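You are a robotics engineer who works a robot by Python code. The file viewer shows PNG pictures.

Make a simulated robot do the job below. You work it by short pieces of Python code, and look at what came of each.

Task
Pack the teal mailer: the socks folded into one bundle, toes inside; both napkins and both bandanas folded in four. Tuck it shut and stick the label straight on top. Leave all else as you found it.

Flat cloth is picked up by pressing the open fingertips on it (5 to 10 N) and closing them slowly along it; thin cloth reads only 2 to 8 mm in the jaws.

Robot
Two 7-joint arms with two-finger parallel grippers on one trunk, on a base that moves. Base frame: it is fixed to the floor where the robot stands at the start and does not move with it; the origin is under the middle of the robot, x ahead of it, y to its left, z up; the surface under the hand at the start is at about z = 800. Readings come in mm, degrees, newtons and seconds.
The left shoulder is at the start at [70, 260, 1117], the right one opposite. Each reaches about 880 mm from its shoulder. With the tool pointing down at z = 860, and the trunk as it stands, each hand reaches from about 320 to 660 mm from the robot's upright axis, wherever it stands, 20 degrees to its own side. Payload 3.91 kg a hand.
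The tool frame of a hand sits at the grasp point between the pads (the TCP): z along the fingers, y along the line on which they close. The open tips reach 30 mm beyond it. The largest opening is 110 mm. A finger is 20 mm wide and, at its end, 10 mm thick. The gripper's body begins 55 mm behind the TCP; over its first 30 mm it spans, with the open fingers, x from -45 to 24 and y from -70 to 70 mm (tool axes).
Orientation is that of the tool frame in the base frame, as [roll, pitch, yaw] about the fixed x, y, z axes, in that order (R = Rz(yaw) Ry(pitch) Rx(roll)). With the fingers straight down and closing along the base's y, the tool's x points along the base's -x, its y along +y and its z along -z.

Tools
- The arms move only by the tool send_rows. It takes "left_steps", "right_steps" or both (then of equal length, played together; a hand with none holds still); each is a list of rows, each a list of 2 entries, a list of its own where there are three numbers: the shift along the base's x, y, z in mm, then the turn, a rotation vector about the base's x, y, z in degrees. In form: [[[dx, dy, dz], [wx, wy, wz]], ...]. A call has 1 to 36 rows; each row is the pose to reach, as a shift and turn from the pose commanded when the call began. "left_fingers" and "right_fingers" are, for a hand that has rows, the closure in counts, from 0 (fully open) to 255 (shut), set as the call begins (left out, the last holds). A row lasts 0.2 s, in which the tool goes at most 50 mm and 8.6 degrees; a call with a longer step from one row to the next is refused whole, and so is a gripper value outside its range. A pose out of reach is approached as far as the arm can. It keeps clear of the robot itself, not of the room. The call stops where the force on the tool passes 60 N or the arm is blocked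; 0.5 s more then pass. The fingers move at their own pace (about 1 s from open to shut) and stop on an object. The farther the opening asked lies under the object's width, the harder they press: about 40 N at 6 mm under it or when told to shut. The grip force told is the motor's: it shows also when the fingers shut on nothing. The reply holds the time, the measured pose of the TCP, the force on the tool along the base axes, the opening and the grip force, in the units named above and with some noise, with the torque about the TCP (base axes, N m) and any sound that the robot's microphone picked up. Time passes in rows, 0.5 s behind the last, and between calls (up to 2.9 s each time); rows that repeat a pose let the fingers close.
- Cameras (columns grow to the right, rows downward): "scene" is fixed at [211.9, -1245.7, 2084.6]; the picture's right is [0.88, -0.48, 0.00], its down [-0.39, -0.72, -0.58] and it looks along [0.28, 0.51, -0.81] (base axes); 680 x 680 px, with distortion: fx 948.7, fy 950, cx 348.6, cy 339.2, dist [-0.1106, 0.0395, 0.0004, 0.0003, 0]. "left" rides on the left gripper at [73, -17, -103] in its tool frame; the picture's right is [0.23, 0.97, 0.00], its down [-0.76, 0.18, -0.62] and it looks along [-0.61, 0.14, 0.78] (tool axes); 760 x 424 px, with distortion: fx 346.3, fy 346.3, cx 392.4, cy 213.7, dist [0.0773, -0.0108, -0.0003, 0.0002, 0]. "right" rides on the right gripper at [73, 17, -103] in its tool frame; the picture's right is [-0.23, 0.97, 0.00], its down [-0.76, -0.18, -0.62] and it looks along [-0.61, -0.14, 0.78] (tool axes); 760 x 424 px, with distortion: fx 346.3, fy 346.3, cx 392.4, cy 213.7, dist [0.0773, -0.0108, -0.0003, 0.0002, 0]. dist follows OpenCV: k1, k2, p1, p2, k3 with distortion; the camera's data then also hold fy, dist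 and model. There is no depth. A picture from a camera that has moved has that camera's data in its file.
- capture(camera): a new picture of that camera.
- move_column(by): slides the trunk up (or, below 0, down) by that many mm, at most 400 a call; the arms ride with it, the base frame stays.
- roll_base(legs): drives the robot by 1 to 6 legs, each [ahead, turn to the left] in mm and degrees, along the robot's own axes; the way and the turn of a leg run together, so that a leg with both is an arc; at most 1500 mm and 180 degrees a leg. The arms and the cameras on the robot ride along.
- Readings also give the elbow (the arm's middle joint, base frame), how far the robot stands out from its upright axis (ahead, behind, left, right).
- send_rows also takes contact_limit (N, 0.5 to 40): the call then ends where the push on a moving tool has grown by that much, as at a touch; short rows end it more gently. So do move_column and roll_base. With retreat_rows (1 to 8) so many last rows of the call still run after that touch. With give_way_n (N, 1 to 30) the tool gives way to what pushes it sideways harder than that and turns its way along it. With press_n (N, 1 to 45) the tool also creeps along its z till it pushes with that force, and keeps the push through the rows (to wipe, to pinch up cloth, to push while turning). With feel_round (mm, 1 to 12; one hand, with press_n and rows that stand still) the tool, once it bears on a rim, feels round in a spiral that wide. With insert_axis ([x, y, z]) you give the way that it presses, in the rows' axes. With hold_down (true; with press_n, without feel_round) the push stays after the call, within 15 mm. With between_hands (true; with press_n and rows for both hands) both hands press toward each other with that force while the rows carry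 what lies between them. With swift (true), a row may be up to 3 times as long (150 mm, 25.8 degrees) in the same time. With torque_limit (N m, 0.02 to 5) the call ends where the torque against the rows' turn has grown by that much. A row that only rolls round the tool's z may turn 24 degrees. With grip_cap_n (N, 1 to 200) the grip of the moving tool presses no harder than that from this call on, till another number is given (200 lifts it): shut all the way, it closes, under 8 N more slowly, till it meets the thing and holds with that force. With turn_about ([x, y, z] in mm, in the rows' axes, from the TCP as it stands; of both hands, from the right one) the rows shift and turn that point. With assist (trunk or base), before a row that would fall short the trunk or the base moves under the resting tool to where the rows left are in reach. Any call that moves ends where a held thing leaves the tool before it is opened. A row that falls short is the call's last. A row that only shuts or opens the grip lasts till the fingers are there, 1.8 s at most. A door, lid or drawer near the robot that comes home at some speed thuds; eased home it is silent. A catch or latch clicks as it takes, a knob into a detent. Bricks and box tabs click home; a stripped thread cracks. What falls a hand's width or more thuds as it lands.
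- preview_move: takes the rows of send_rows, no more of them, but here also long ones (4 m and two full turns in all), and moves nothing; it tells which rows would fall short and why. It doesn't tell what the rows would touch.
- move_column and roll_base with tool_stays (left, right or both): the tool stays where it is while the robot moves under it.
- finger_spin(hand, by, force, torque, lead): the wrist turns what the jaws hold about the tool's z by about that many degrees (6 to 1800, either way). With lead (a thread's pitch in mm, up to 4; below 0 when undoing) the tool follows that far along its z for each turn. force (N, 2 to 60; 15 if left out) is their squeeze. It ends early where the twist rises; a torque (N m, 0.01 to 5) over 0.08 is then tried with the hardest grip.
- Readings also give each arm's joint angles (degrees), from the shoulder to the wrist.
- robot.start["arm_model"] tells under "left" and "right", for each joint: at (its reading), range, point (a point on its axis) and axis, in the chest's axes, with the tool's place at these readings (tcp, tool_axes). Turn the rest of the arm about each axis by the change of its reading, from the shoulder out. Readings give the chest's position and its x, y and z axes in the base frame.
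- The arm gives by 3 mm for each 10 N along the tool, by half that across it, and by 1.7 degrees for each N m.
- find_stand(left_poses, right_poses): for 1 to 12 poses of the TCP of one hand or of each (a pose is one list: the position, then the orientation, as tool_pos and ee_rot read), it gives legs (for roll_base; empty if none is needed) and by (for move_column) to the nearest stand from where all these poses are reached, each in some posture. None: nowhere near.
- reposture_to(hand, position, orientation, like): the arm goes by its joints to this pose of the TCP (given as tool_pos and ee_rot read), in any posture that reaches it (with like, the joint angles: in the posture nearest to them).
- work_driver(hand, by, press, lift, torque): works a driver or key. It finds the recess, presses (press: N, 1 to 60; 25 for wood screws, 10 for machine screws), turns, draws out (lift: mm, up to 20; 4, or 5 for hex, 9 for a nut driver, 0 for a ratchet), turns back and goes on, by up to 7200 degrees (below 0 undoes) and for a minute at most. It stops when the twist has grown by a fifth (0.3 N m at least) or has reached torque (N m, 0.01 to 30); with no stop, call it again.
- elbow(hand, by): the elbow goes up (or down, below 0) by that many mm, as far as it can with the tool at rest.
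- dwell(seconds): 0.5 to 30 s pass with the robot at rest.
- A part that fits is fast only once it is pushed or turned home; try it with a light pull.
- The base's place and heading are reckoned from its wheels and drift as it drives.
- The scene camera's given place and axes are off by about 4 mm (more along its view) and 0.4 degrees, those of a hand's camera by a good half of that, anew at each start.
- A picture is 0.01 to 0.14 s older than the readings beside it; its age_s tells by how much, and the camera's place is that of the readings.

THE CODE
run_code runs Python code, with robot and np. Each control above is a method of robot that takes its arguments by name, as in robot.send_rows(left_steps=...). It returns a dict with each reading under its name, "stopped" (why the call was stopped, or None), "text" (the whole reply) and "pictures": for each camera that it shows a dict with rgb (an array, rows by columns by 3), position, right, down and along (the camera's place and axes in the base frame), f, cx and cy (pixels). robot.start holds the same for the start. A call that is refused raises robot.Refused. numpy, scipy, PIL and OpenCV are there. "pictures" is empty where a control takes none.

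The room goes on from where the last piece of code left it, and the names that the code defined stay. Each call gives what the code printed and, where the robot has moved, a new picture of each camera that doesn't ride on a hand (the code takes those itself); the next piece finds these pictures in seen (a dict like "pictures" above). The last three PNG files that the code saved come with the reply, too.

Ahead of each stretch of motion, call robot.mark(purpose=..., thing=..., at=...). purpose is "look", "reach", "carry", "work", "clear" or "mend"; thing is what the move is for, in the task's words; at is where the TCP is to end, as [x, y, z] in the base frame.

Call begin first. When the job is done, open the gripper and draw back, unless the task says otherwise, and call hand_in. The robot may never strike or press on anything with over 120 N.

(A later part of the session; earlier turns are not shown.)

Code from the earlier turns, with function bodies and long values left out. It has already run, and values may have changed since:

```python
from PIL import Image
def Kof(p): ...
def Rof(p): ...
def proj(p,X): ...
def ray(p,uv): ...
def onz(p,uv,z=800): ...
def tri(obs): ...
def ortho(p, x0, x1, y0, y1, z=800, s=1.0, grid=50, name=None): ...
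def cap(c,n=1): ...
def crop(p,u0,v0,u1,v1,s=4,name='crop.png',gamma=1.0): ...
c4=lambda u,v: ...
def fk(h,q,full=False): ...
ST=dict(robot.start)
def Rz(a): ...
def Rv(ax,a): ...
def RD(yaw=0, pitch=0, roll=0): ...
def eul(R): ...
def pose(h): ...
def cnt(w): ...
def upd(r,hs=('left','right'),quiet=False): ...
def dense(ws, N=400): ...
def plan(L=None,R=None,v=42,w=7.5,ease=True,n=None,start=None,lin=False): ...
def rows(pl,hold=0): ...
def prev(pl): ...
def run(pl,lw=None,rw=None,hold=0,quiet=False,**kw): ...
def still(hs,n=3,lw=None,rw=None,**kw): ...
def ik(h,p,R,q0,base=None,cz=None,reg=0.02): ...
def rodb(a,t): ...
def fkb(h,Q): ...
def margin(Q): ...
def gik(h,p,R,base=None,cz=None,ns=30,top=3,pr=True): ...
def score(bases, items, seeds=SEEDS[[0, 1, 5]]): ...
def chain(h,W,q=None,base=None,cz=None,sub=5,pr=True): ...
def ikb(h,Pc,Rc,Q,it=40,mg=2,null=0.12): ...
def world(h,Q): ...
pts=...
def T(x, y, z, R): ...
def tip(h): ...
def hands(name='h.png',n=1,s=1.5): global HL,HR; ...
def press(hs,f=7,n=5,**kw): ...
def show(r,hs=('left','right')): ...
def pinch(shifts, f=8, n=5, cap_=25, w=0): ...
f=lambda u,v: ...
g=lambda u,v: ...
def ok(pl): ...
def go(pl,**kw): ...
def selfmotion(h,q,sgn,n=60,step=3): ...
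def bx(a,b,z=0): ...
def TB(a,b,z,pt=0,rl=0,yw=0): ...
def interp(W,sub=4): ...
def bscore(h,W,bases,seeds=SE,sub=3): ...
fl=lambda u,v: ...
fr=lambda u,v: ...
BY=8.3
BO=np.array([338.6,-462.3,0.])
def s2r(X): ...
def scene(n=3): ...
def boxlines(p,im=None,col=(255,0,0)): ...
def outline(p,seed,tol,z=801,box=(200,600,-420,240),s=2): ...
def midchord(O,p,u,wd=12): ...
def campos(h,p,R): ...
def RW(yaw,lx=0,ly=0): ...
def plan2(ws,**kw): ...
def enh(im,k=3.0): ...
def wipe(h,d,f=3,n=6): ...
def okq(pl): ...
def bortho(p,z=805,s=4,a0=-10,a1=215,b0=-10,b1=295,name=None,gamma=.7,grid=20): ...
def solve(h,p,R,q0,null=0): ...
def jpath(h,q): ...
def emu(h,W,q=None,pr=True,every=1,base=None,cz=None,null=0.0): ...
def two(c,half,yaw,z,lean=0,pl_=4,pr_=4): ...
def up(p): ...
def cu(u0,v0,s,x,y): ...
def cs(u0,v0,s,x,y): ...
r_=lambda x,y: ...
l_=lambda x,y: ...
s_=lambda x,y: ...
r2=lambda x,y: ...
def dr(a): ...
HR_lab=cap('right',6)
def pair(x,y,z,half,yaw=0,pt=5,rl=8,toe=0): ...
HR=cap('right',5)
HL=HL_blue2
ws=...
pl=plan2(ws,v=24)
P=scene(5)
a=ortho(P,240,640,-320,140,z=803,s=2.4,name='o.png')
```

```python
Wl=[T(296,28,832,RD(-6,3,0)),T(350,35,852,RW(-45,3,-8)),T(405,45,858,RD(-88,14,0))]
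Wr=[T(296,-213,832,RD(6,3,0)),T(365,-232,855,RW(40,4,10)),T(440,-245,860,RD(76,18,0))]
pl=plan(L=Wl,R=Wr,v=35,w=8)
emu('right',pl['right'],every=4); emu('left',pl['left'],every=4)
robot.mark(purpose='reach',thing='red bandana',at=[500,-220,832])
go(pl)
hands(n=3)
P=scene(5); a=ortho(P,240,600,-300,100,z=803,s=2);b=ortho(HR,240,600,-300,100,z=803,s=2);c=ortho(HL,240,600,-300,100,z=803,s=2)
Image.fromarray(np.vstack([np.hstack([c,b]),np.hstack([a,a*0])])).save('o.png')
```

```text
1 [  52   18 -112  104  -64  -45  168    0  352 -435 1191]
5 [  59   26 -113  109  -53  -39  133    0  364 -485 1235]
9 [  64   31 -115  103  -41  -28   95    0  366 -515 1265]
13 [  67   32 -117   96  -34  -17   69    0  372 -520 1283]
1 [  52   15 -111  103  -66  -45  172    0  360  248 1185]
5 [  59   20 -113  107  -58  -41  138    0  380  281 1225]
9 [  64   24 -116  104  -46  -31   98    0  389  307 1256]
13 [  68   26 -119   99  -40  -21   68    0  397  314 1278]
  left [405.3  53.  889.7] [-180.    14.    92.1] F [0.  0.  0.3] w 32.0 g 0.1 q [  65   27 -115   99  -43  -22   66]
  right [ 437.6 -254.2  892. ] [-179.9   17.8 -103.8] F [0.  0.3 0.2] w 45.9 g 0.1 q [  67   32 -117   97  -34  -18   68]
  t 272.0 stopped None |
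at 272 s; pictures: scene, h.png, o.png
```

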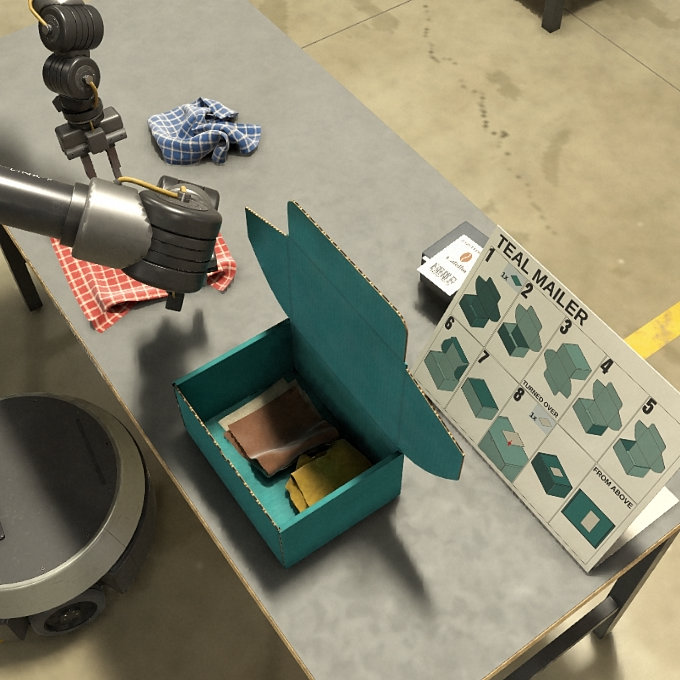

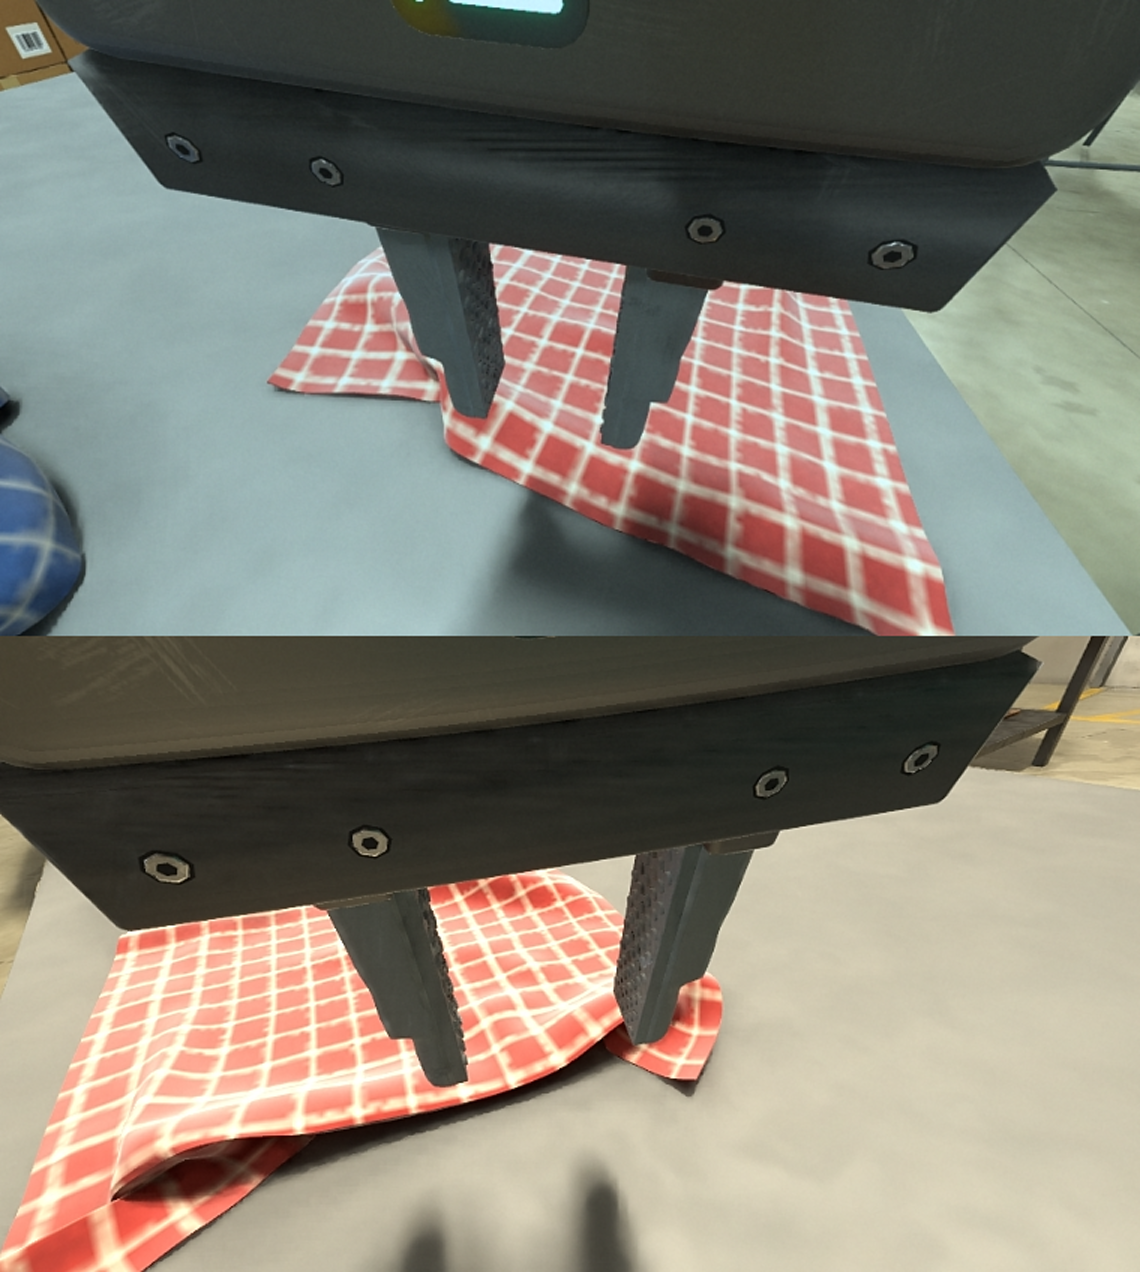

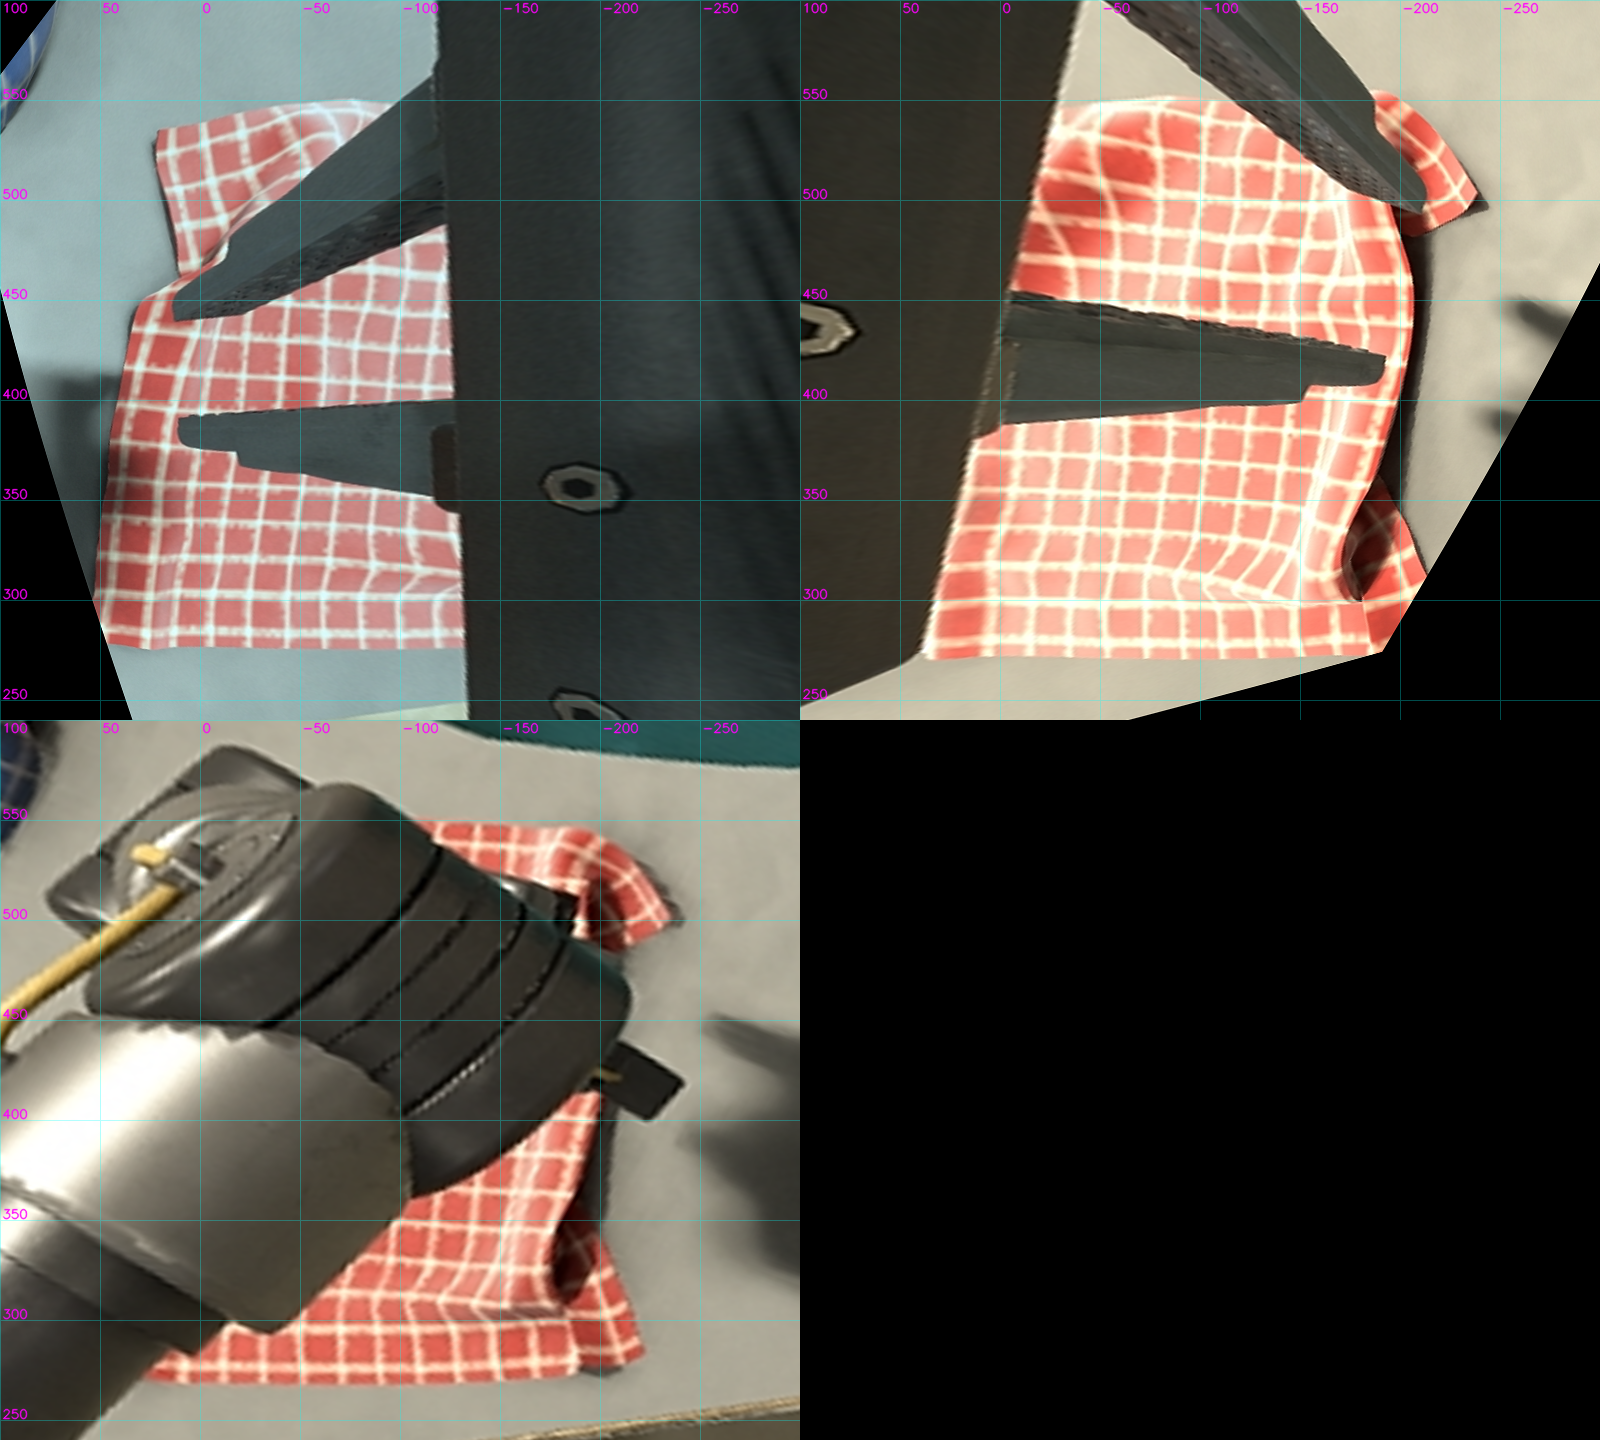

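```python
P=scene(8); crop(P,230,190,480,500,4.2,'a.png',.7)
crop(up(HR_lab),620,120,760,424,4,'b.png',.8)
```

```text
at 272 s; pictures: a.png, b.png
```

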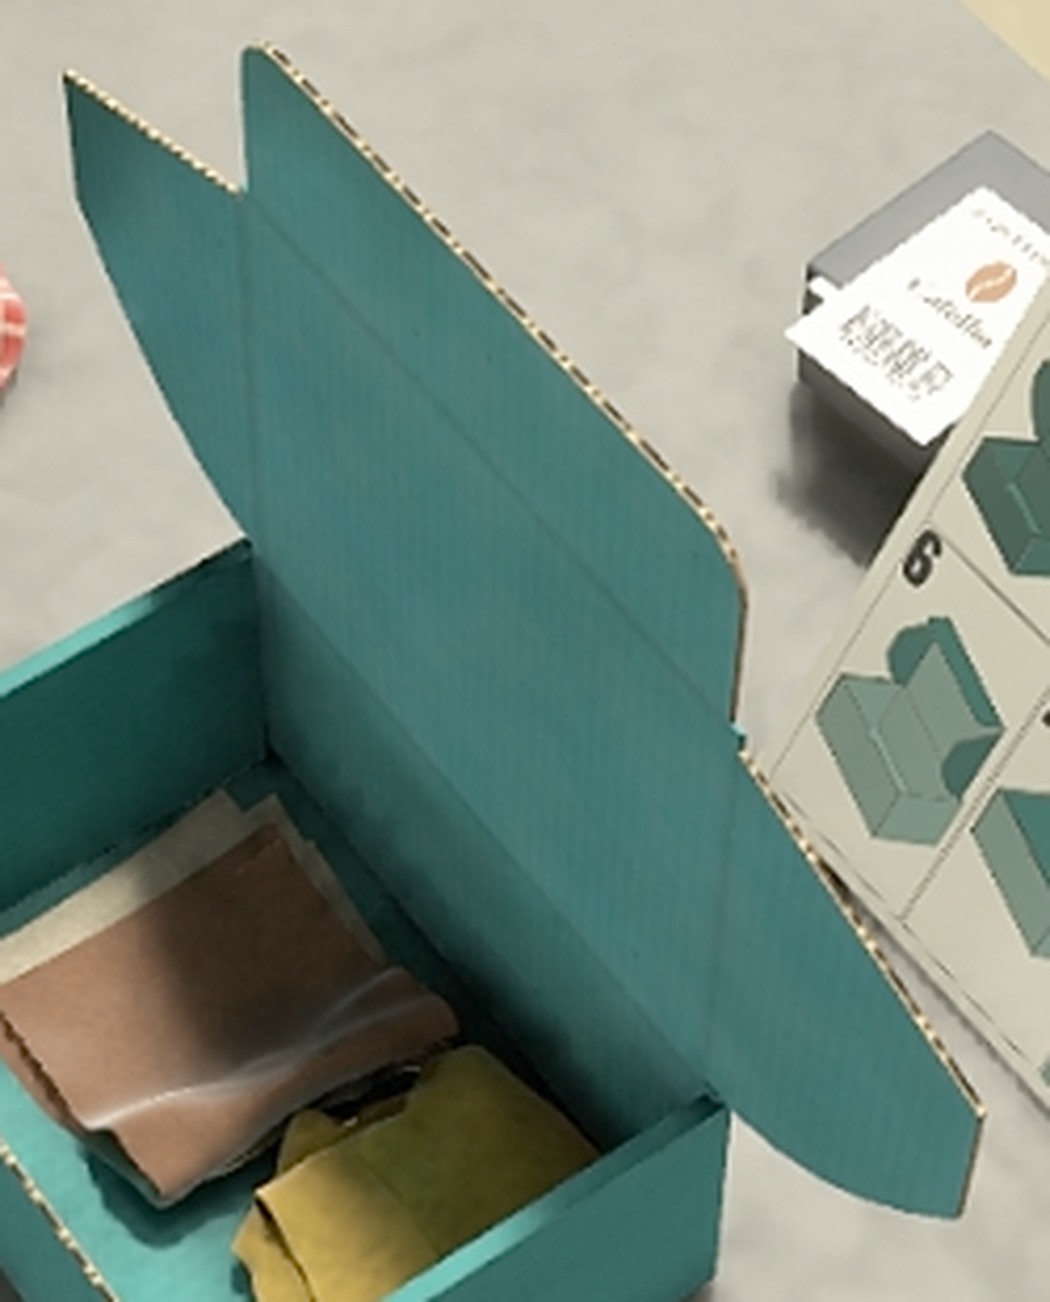

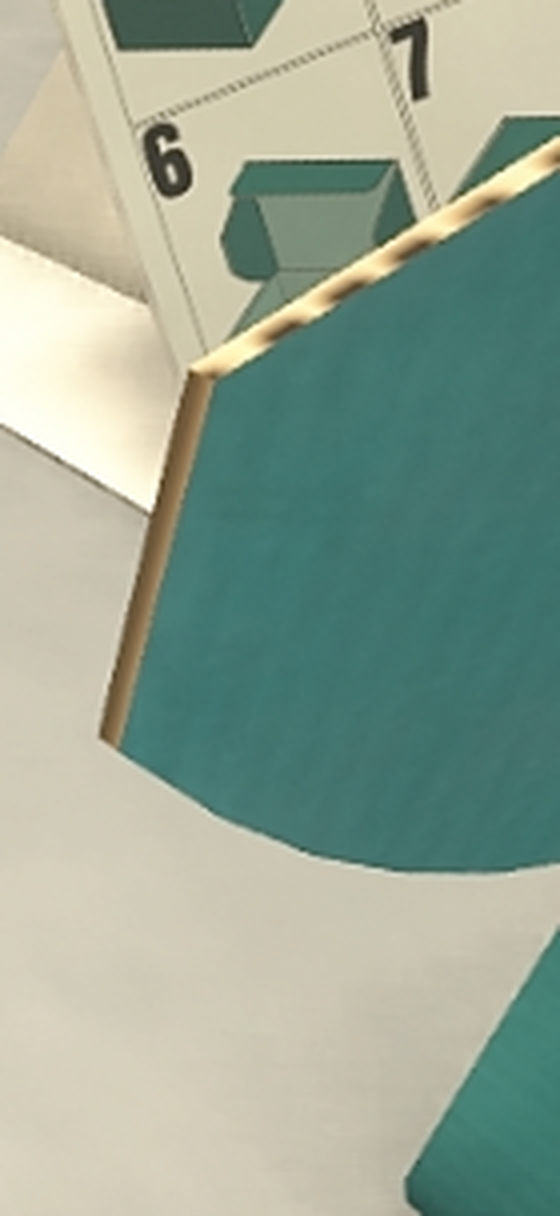

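```python
P_lid=P
s2=lambda x,y:cs(230,190,4.2,x,y); r3=lambda x,y:cu(620,120,4,x,y)
w1=tri([(P,s2(66,74)),(HR_lab,r3(205,375))]);w2=tri([(P,s2(79,200)),(HR_lab,r3(112,744))]);print(w1,w2)
def tob(X): d=np.array(X)[...,:2]-BO; return np.stack([d@dr(BY),d@dr(BY-90),np.array(X)[...,2]],-1)
print(tob(w1[0]),tob(w2[0]))
# lid as a point cloud
pts=[]
for s in np.linspace(0,260,27):
    for b in np.linspace(-105,390,50):
        if s>200 and not 10<b<275: continue
        if s<130 and (b<10-115*np.sqrt(s/130) or b>275+115*np.sqrt(s/130)): continue
        pts.append(bx(201+0.09*s,b,928+s))
LIDC=np.array(pts)
def clear(h,pl,q=None,cloud=None,pr=True):
    cloud=LIDC if cloud is None else cloud
    E=emu(h,pl[h],q=q,pr=False); t,R,pts=world(h,E[:,:7]); out=[]
    for k in range(len(E)):
        d=[]
        for a,b,r in ((pts[k,3],pts[k,5],58),(pts[k,5],pts[k,6],55),(pts[k,6],t[k]-R[k][:,2]*110,45)):
            u=np.clip((cloud-a)@(b-a)/max((b-a)@(b-a),1e-6),0,1); d.append(np.linalg.norm(cloud-a-u[:,None]*(b-a),axis=1).min()-r)
        C=(cloud-t[k])@R[k]; sg=1 if h=='right' else -1
        for lo,hi in (([-45,-70,-110],[24,70,-55]),([60,sg*17-22,-125],[100,sg*17+22,-85])):
            d.append(np.linalg.norm(np.maximum(0,np.maximum(np.array(lo)-C,C-np.array(hi))),axis=1).min())
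        out.append(d)
    out=np.array(out)
    if pr: print(h,'clear fore,wrist,neck,body,cam',out.min(0).round(),'err',E[:,7].max().round(1))
    return out
Wr=[T(500,-226,835,RW(65,10,10)),T(507,-221,806,RW(62,8,6)),T(552,-224,802,RW(62,8,6))]
clear('right',plan(R=Wr)); print(world('right',ST['right_joint angles'])[2].round())
```

```text
(array([ 531.6, -325.7, 1080.7]), [array([ 0.6, -0.7]), array([-3. , -2.5])]) (array([ 530.6, -326.7, 1017.1]), [array([ 0.8, -0.7]), array([-2.7, -2.8])])
Traceback (most recent call last):
  File "code107", line 5, in <module>
    print(tob(w1[0]),tob(w2[0]))
          ~~~^^^^^^^
  File "code107", line 4, in tob
    def tob(X): d=np.array(X)[...,:2]-BO; return np.stack([d@dr(BY),d@dr(BY-90),np.array(X)[...,2]],-1)
                  ~~~~~~~~~~~~~~~~~~~^~~
ValueError: operands could not be broadcast together with shapes (2,) (3,)
at 272 s; pictures: none, as the robot has not moved
```

```python
def tob(X): X=np.array(X,float); d=X[...,:2]-np.array(BO)[:2]; return np.stack([d@dr(BY),d@dr(BY-90),X[...,2]],-1)
print(tob(w1[0]),tob(w2[0]))
def onb(p,uv,b):
    d=ray(p,uv)[0]; o=tob(p['position']); dd=tob(p['position']+d)-o; return o+dd*(b-o[1])/dd[1]
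for nm,xy,b in (('hingeL',(255,545),10),('creaseL',(245,195),10),('tuckL',(243,55),12),('hingeR',(706,1085),275),('creaseR',(737,728),275)): print(nm,onb(P,s2(*xy),b))
pts=[]
for s in np.linspace(0,260,27):
    for b in np.linspace(10,275,25): pts.append(bx(201+0.05*s,b,928+s))
    if s<200:
        wd=115*min(1,np.sqrt(s/90))*(1 if s<155 else (200-s)/45)
        for u in np.linspace(0,wd,10): pts.append(bx(201+0.05*s,10-u,928+s)); pts.append(bx(201+0.05*s,275+u,928+s))
LIDC=np.array(pts)
def clear(h,pl,q=None,cloud=None,pr=True):
    cloud=LIDC if cloud is None else cloud
    E=emu(h,pl[h],q=q,pr=False); t,R,pts=world(h,E[:,:7]); out=[]
    for k in range(len(E)):
        d=[]
        for a,b,r in ((pts[k,3],pts[k,5],58),(pts[k,5],pts[k,6],55),(pts[k,6],t[k]-R[k][:,2]*110,45)):
            u=np.clip((cloud-a)@(b-a)/max((b-a)@(b-a),1e-6),0,1); d.append(np.linalg.norm(cloud-a-u[:,None]*(b-a),axis=1).min()-r)
        C=(cloud-t[k])@R[k]; sg=1 if h=='right' else -1
        for lo,hi in (([-45,-70,-110],[24,70,-55]),([60,sg*17-22,-125],[100,sg*17+22,-85])):
            d.append(np.linalg.norm(np.maximum(0,np.maximum(np.array(lo)-C,C-np.array(hi))),axis=1).min())
        out.append(d)
    out=np.array(out)
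    if pr: print(h,'clear fore,wrist,neck,body,cam',out.min(0).round(),'err',E[:,7].max().round(1))
    return out
for lx,ly in ((8,6),(12,0),(15,-4)):
    Wr=[T(500,-226,835,RW(65,lx,ly+3)),T(507,-221,806,RW(55,lx,ly)),T(552,-224,802,RW(55,lx,ly))]
    clear('right',plan(R=Wr))
print(world('right',ST['right_joint angles'])[2].round())
```

```text
[ 210.7 -107.3 1080.7] [ 209.5 -106.5 1017.1]
hingeL [201.   10.  941.8]
creaseL [ 208.    10.  1124.3]
tuckL [ 209.9   12.  1189.4]
hingeR [200.  275.  932.9]
creaseR [ 200.   275.  1141.9]
right clear fore,wrist,neck,body,cam [ 1. 28. 45. 34. 72.] err 0.0
right clear fore,wrist,neck,body,cam [22. 47. 57. 37. 86.] err 0.0
right clear fore,wrist,neck,body,cam [36. 50. 60. 38. 96.] err 0.0
[[[  70. -268. 1426.]
  [  69. -340. 1426.]
  [ 157. -401. 1388.]
  [ 371. -521. 1283.]
  [ 437. -346. 1141.]
  [ 423. -311. 1073.]
  [ 427. -295. 1020.]]]
at 272 s; pictures: none, as the robot has not moved
```

```python
Wr=[T(490,-232,840,RW(64,12,4)),T(508,-220,806,RW(55,14,-2))]
Wl=[T(410,27,830,RD(-91,7,0)),T(412,19,805,RD(-92,4,0))]
pl=plan(L=Wl,R=Wr,v=25)
robot.mark(purpose='work',thing='red bandana',at=[545,-223,832])
go(pl,lw=42,rw=0)
press(('left','right'),4,5)
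HR=cap('right',2); a=crop(up(HR),150,130,600,424,2.4,None,1.0)
n=6
upd(robot.send_rows(left_steps=[[[0,0,0],[0,0,0]]]*n,right_steps=[[[44*(i+1)/n,-3*(i+1)/n,0],[0,0,0]] for i in range(n)],press_n=4,insert_axis=[0,0,-1]))
hands(n=3)
P=scene(5); a=ortho(P,240,600,-300,100,z=803,s=2);b=ortho(HR,240,600,-300,100,z=803,s=2)
Image.fromarray(np.hstack([a,b])).save('o.png')
```

```text
left [412.5  21.2 835.3] [180.   4.  88.] F [0.1 0.  0.3] w 42.2 g 0.0 q [  62   13 -117   83  -49  -22   66]
  right [ 501.1 -218.9  836.5] [-167.6    6.3 -124.6] F [-0.6 -0.2  0.4] w 0.0 g 30.6 q [  62   13 -114   74  -47  -31   93]
  t 273.6 stopped None | 
  left [411.6  20.9 831.7] [180.   4.  88.] F [-0.4  0.7  7.4] w 42.2 g 0.3 q [  61   13 -117   82  -49  -22   65]
  right [ 500.7 -219.   832.9] [-167.5    6.3 -124.6] F [-0.1 -0.3  2.7] w 0.0 g 30.1 q [  61   13 -114   73  -47  -31   92]
  t 275.0 stopped None | 
   tips [array([411.5,  18.8, 801.1]), array([ 507.9, -220. ,  802.7])]
  left [411.5  20.9 831.8] [180.   4.  88.] F [0.1 0.2 3.6] w 42.2 g 0.2 q [  61   13 -117   82  -49  -22   66]
  right [ 543.7 -221.   832.8] [-167.6    6.2 -124.5] F [-0.9 -0.2  4. ] w 0.0 g 30.6 q [  62   10 -113   62  -46  -24   86]
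  t 276.7 stopped None |
at 277 s; pictures: scene, h.png, o.png
```

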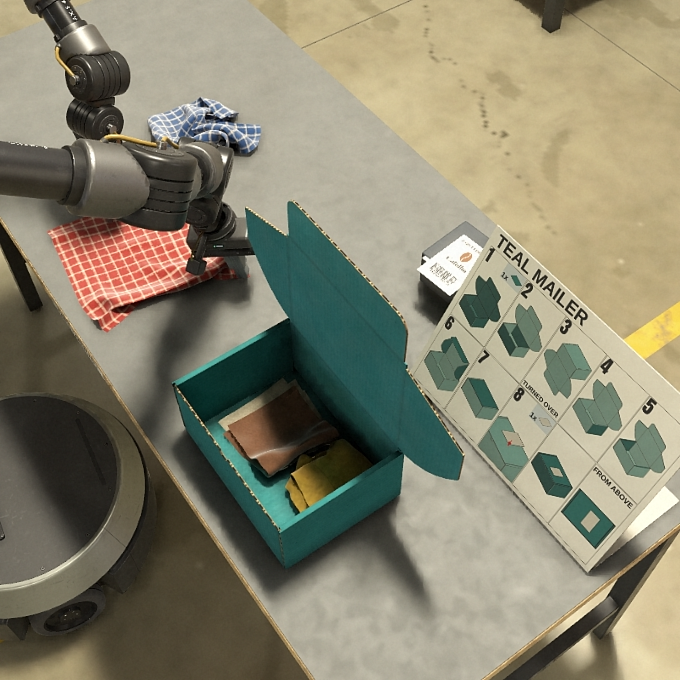

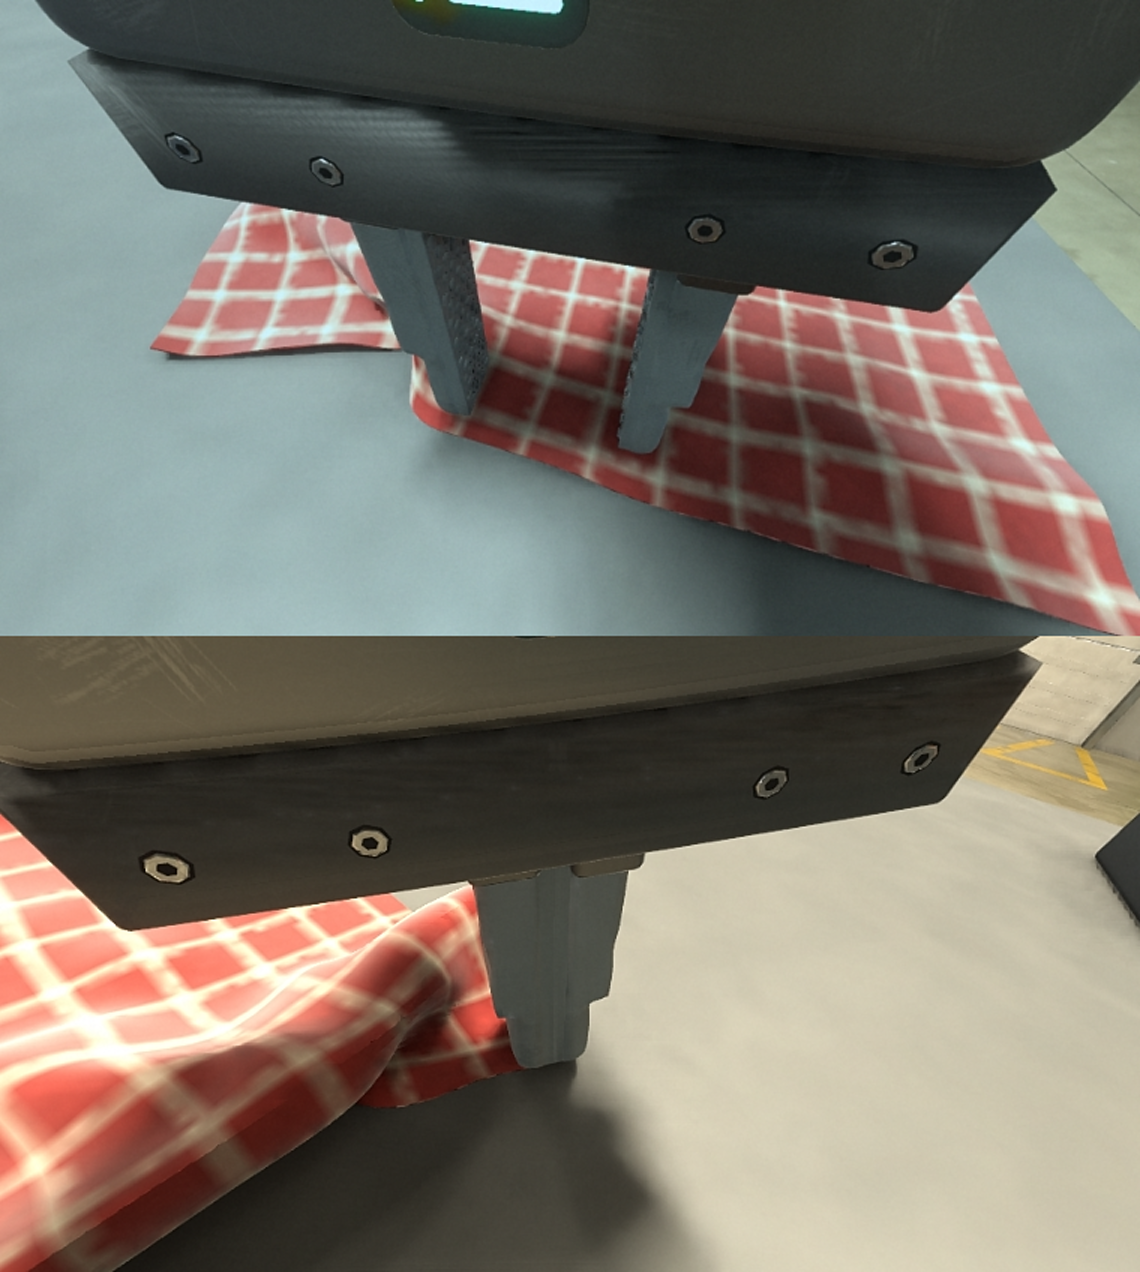

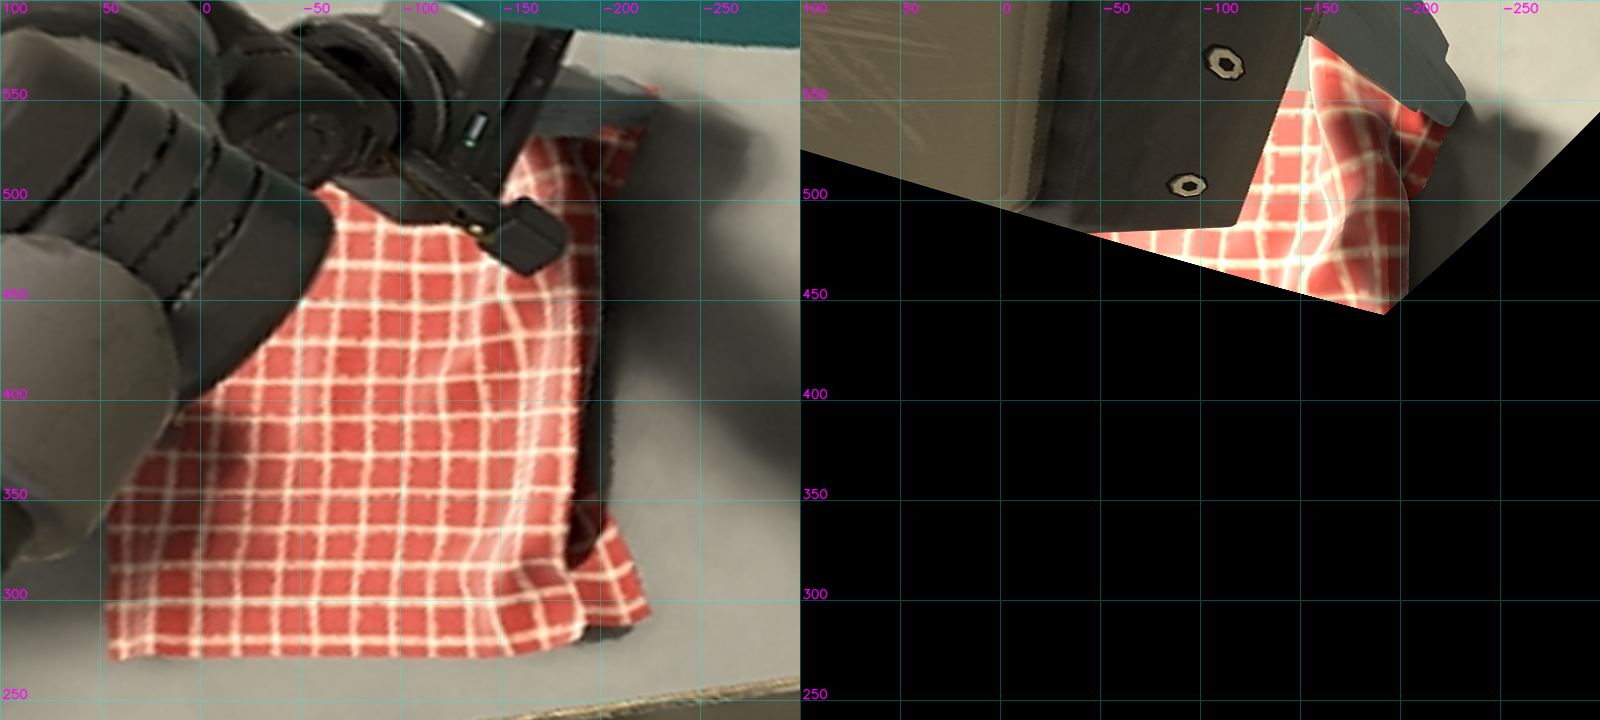

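```python
Wr=[T(540,-226,825,RW(57,14,0)),T(470,-245,832,RW(75,8,16)),T(415,-238,812,RD(88,30,0))]
pl=plan(R=Wr,v=30); clear('right',pl)
robot.mark(purpose='reach',thing='red bandana',at=[413,-205,830])
go(pl,rw=42)
HR=cap('right',4); a=crop(up(HR),60,130,700,424,2,'a.png',.7)
P=scene(5); a=ortho(P,240,600,-300,100,z=803,s=2);b=ortho(HR,240,600,-300,100,z=801,s=2,grid=25)
Image.fromarray(np.hstack([a,b])).save('o.png')
```

```text
right clear fore,wrist,neck,body,cam [28. 31. 44. 37. 82.] err 0.0
  right [ 415.1 -254.2  842.7] [-179.5   30.4  -92.1] F [0.6 0.7 0.4] w 41.9 g 0.0 q [  59   34 -119   88  -18   -3   46]
  t 278.8 stopped None |
at 279 s; pictures: scene, a.png, o.png
```

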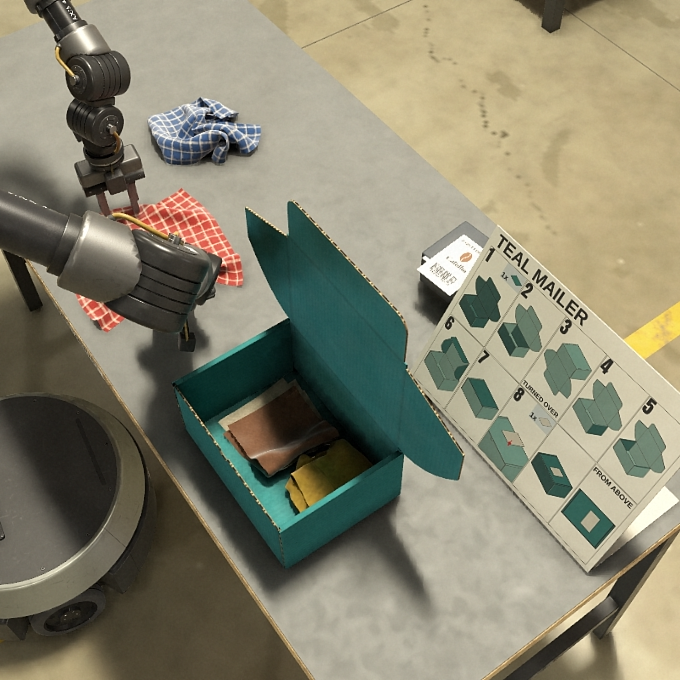

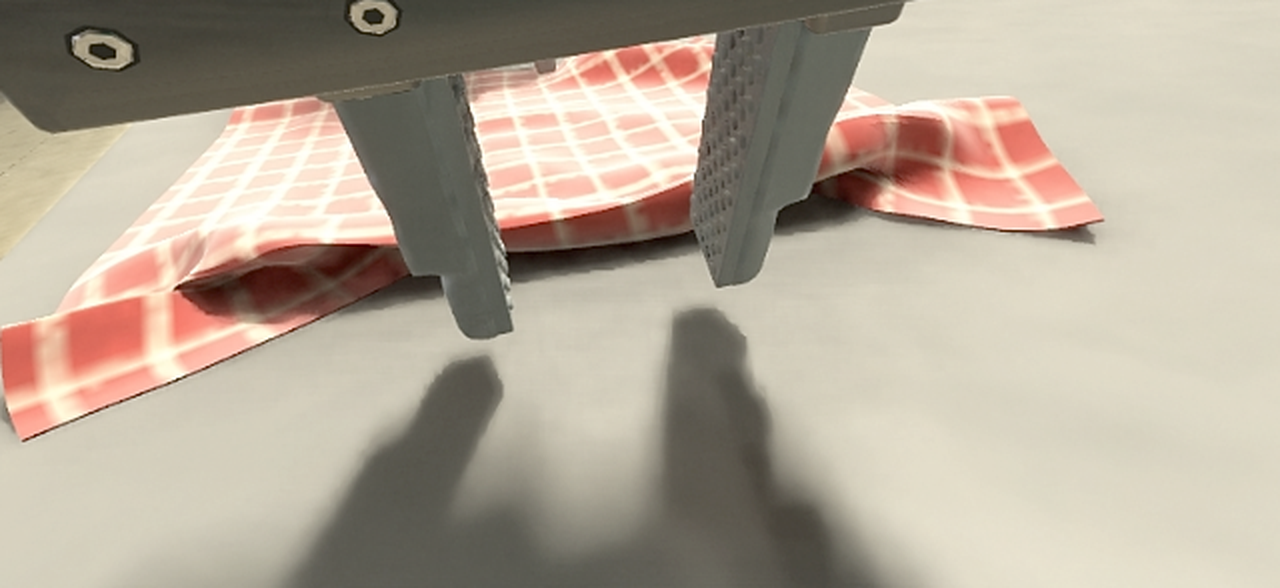

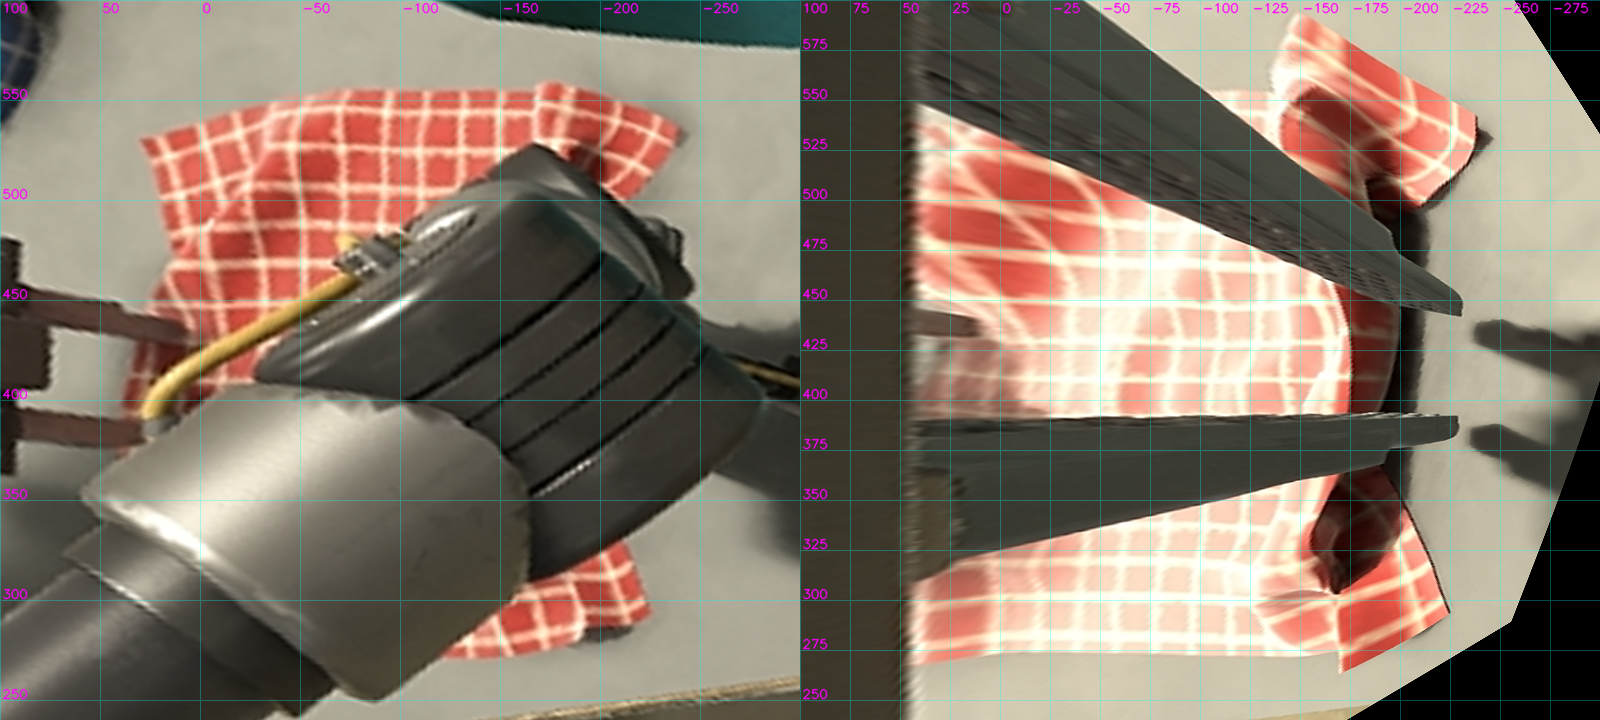

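```python
robot.mark(purpose='work',thing='red bandana',at=[410,68,832])
wipe('left',(-3,46),4,6)
HR=cap('right',4); a=crop(up(HR),60,130,700,424,2,'a.png',.7)
P=scene(5); a=ortho(P,240,600,-280,120,z=803,s=2);b=ortho(HR,240,600,-280,120,z=801,s=2,grid=25)
Image.fromarray(np.hstack([a,b])).save('o.png')
```

```text
left [408.5  65.8 831.8] [180.    4.1  88. ] F [ 0.1 -1.   3.2] w 42.2 g 0.1 q [  62   19 -118   86  -47  -22   62]
  t 280.4 stopped None |
at 280 s; pictures: scene, a.png, o.png
```

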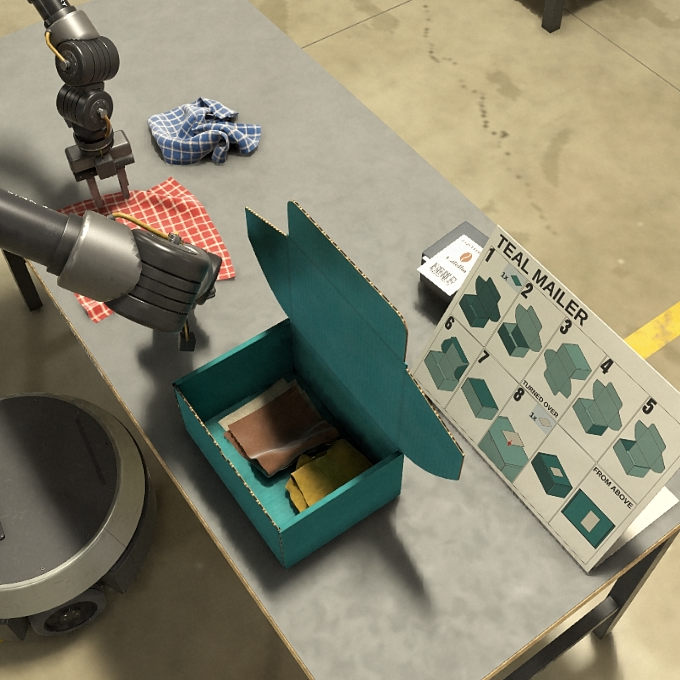

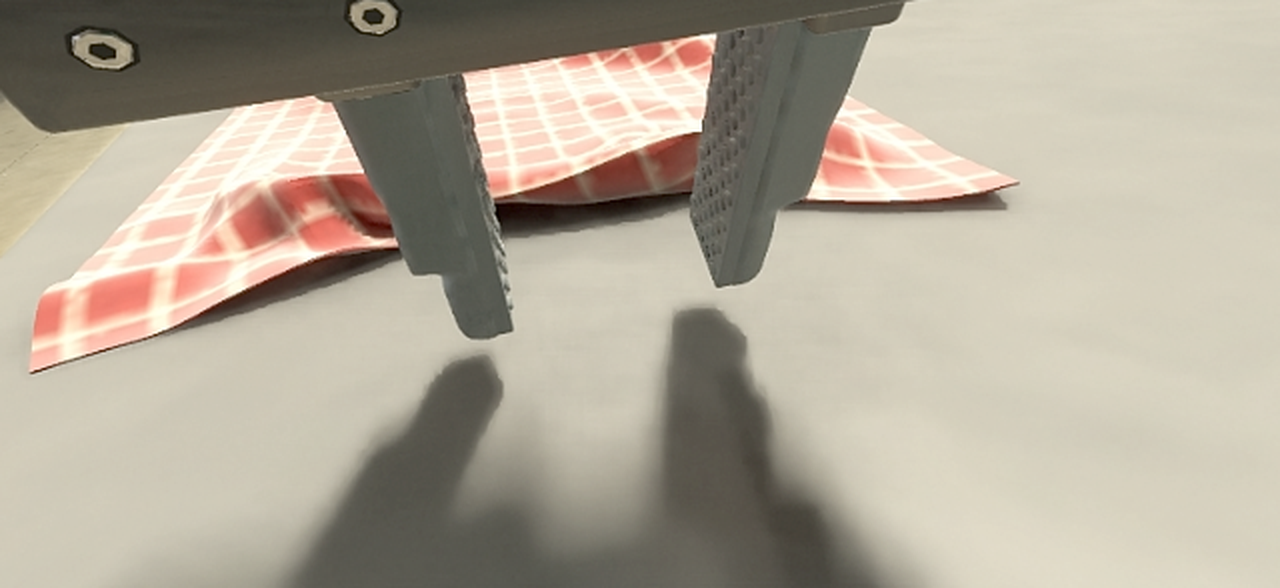

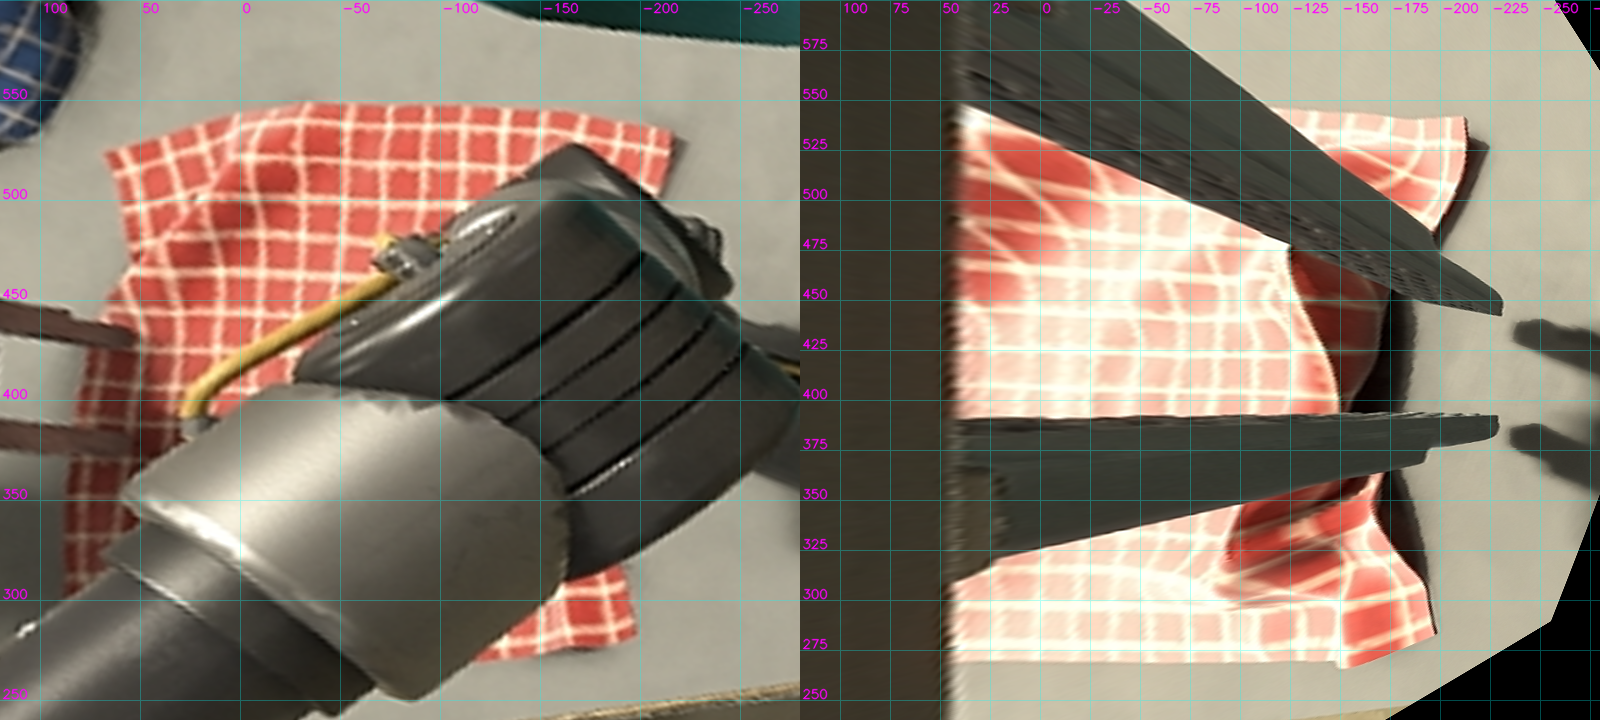

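```python
wipe('left',(-7,32),4,4)
HR=cap('right',4); a=crop(up(HR),60,130,700,424,2,'a.png',.7)
P=scene(5); a=ortho(P,240,600,-260,140,z=803,s=2);b=ortho(HR,240,600,-260,140,z=801,s=2,grid=25)
Image.fromarray(np.hstack([a,b])).save('o.png')
```

```text
left [401.9  98.4 831.8] [179.9   4.   88. ] F [ 0.5 -0.9  3.6] w 41.9 g 0.0 q [  62   24 -118   89  -45  -23   60]
  t 281.7 stopped None |
at 282 s; pictures: scene, a.png, o.png
```

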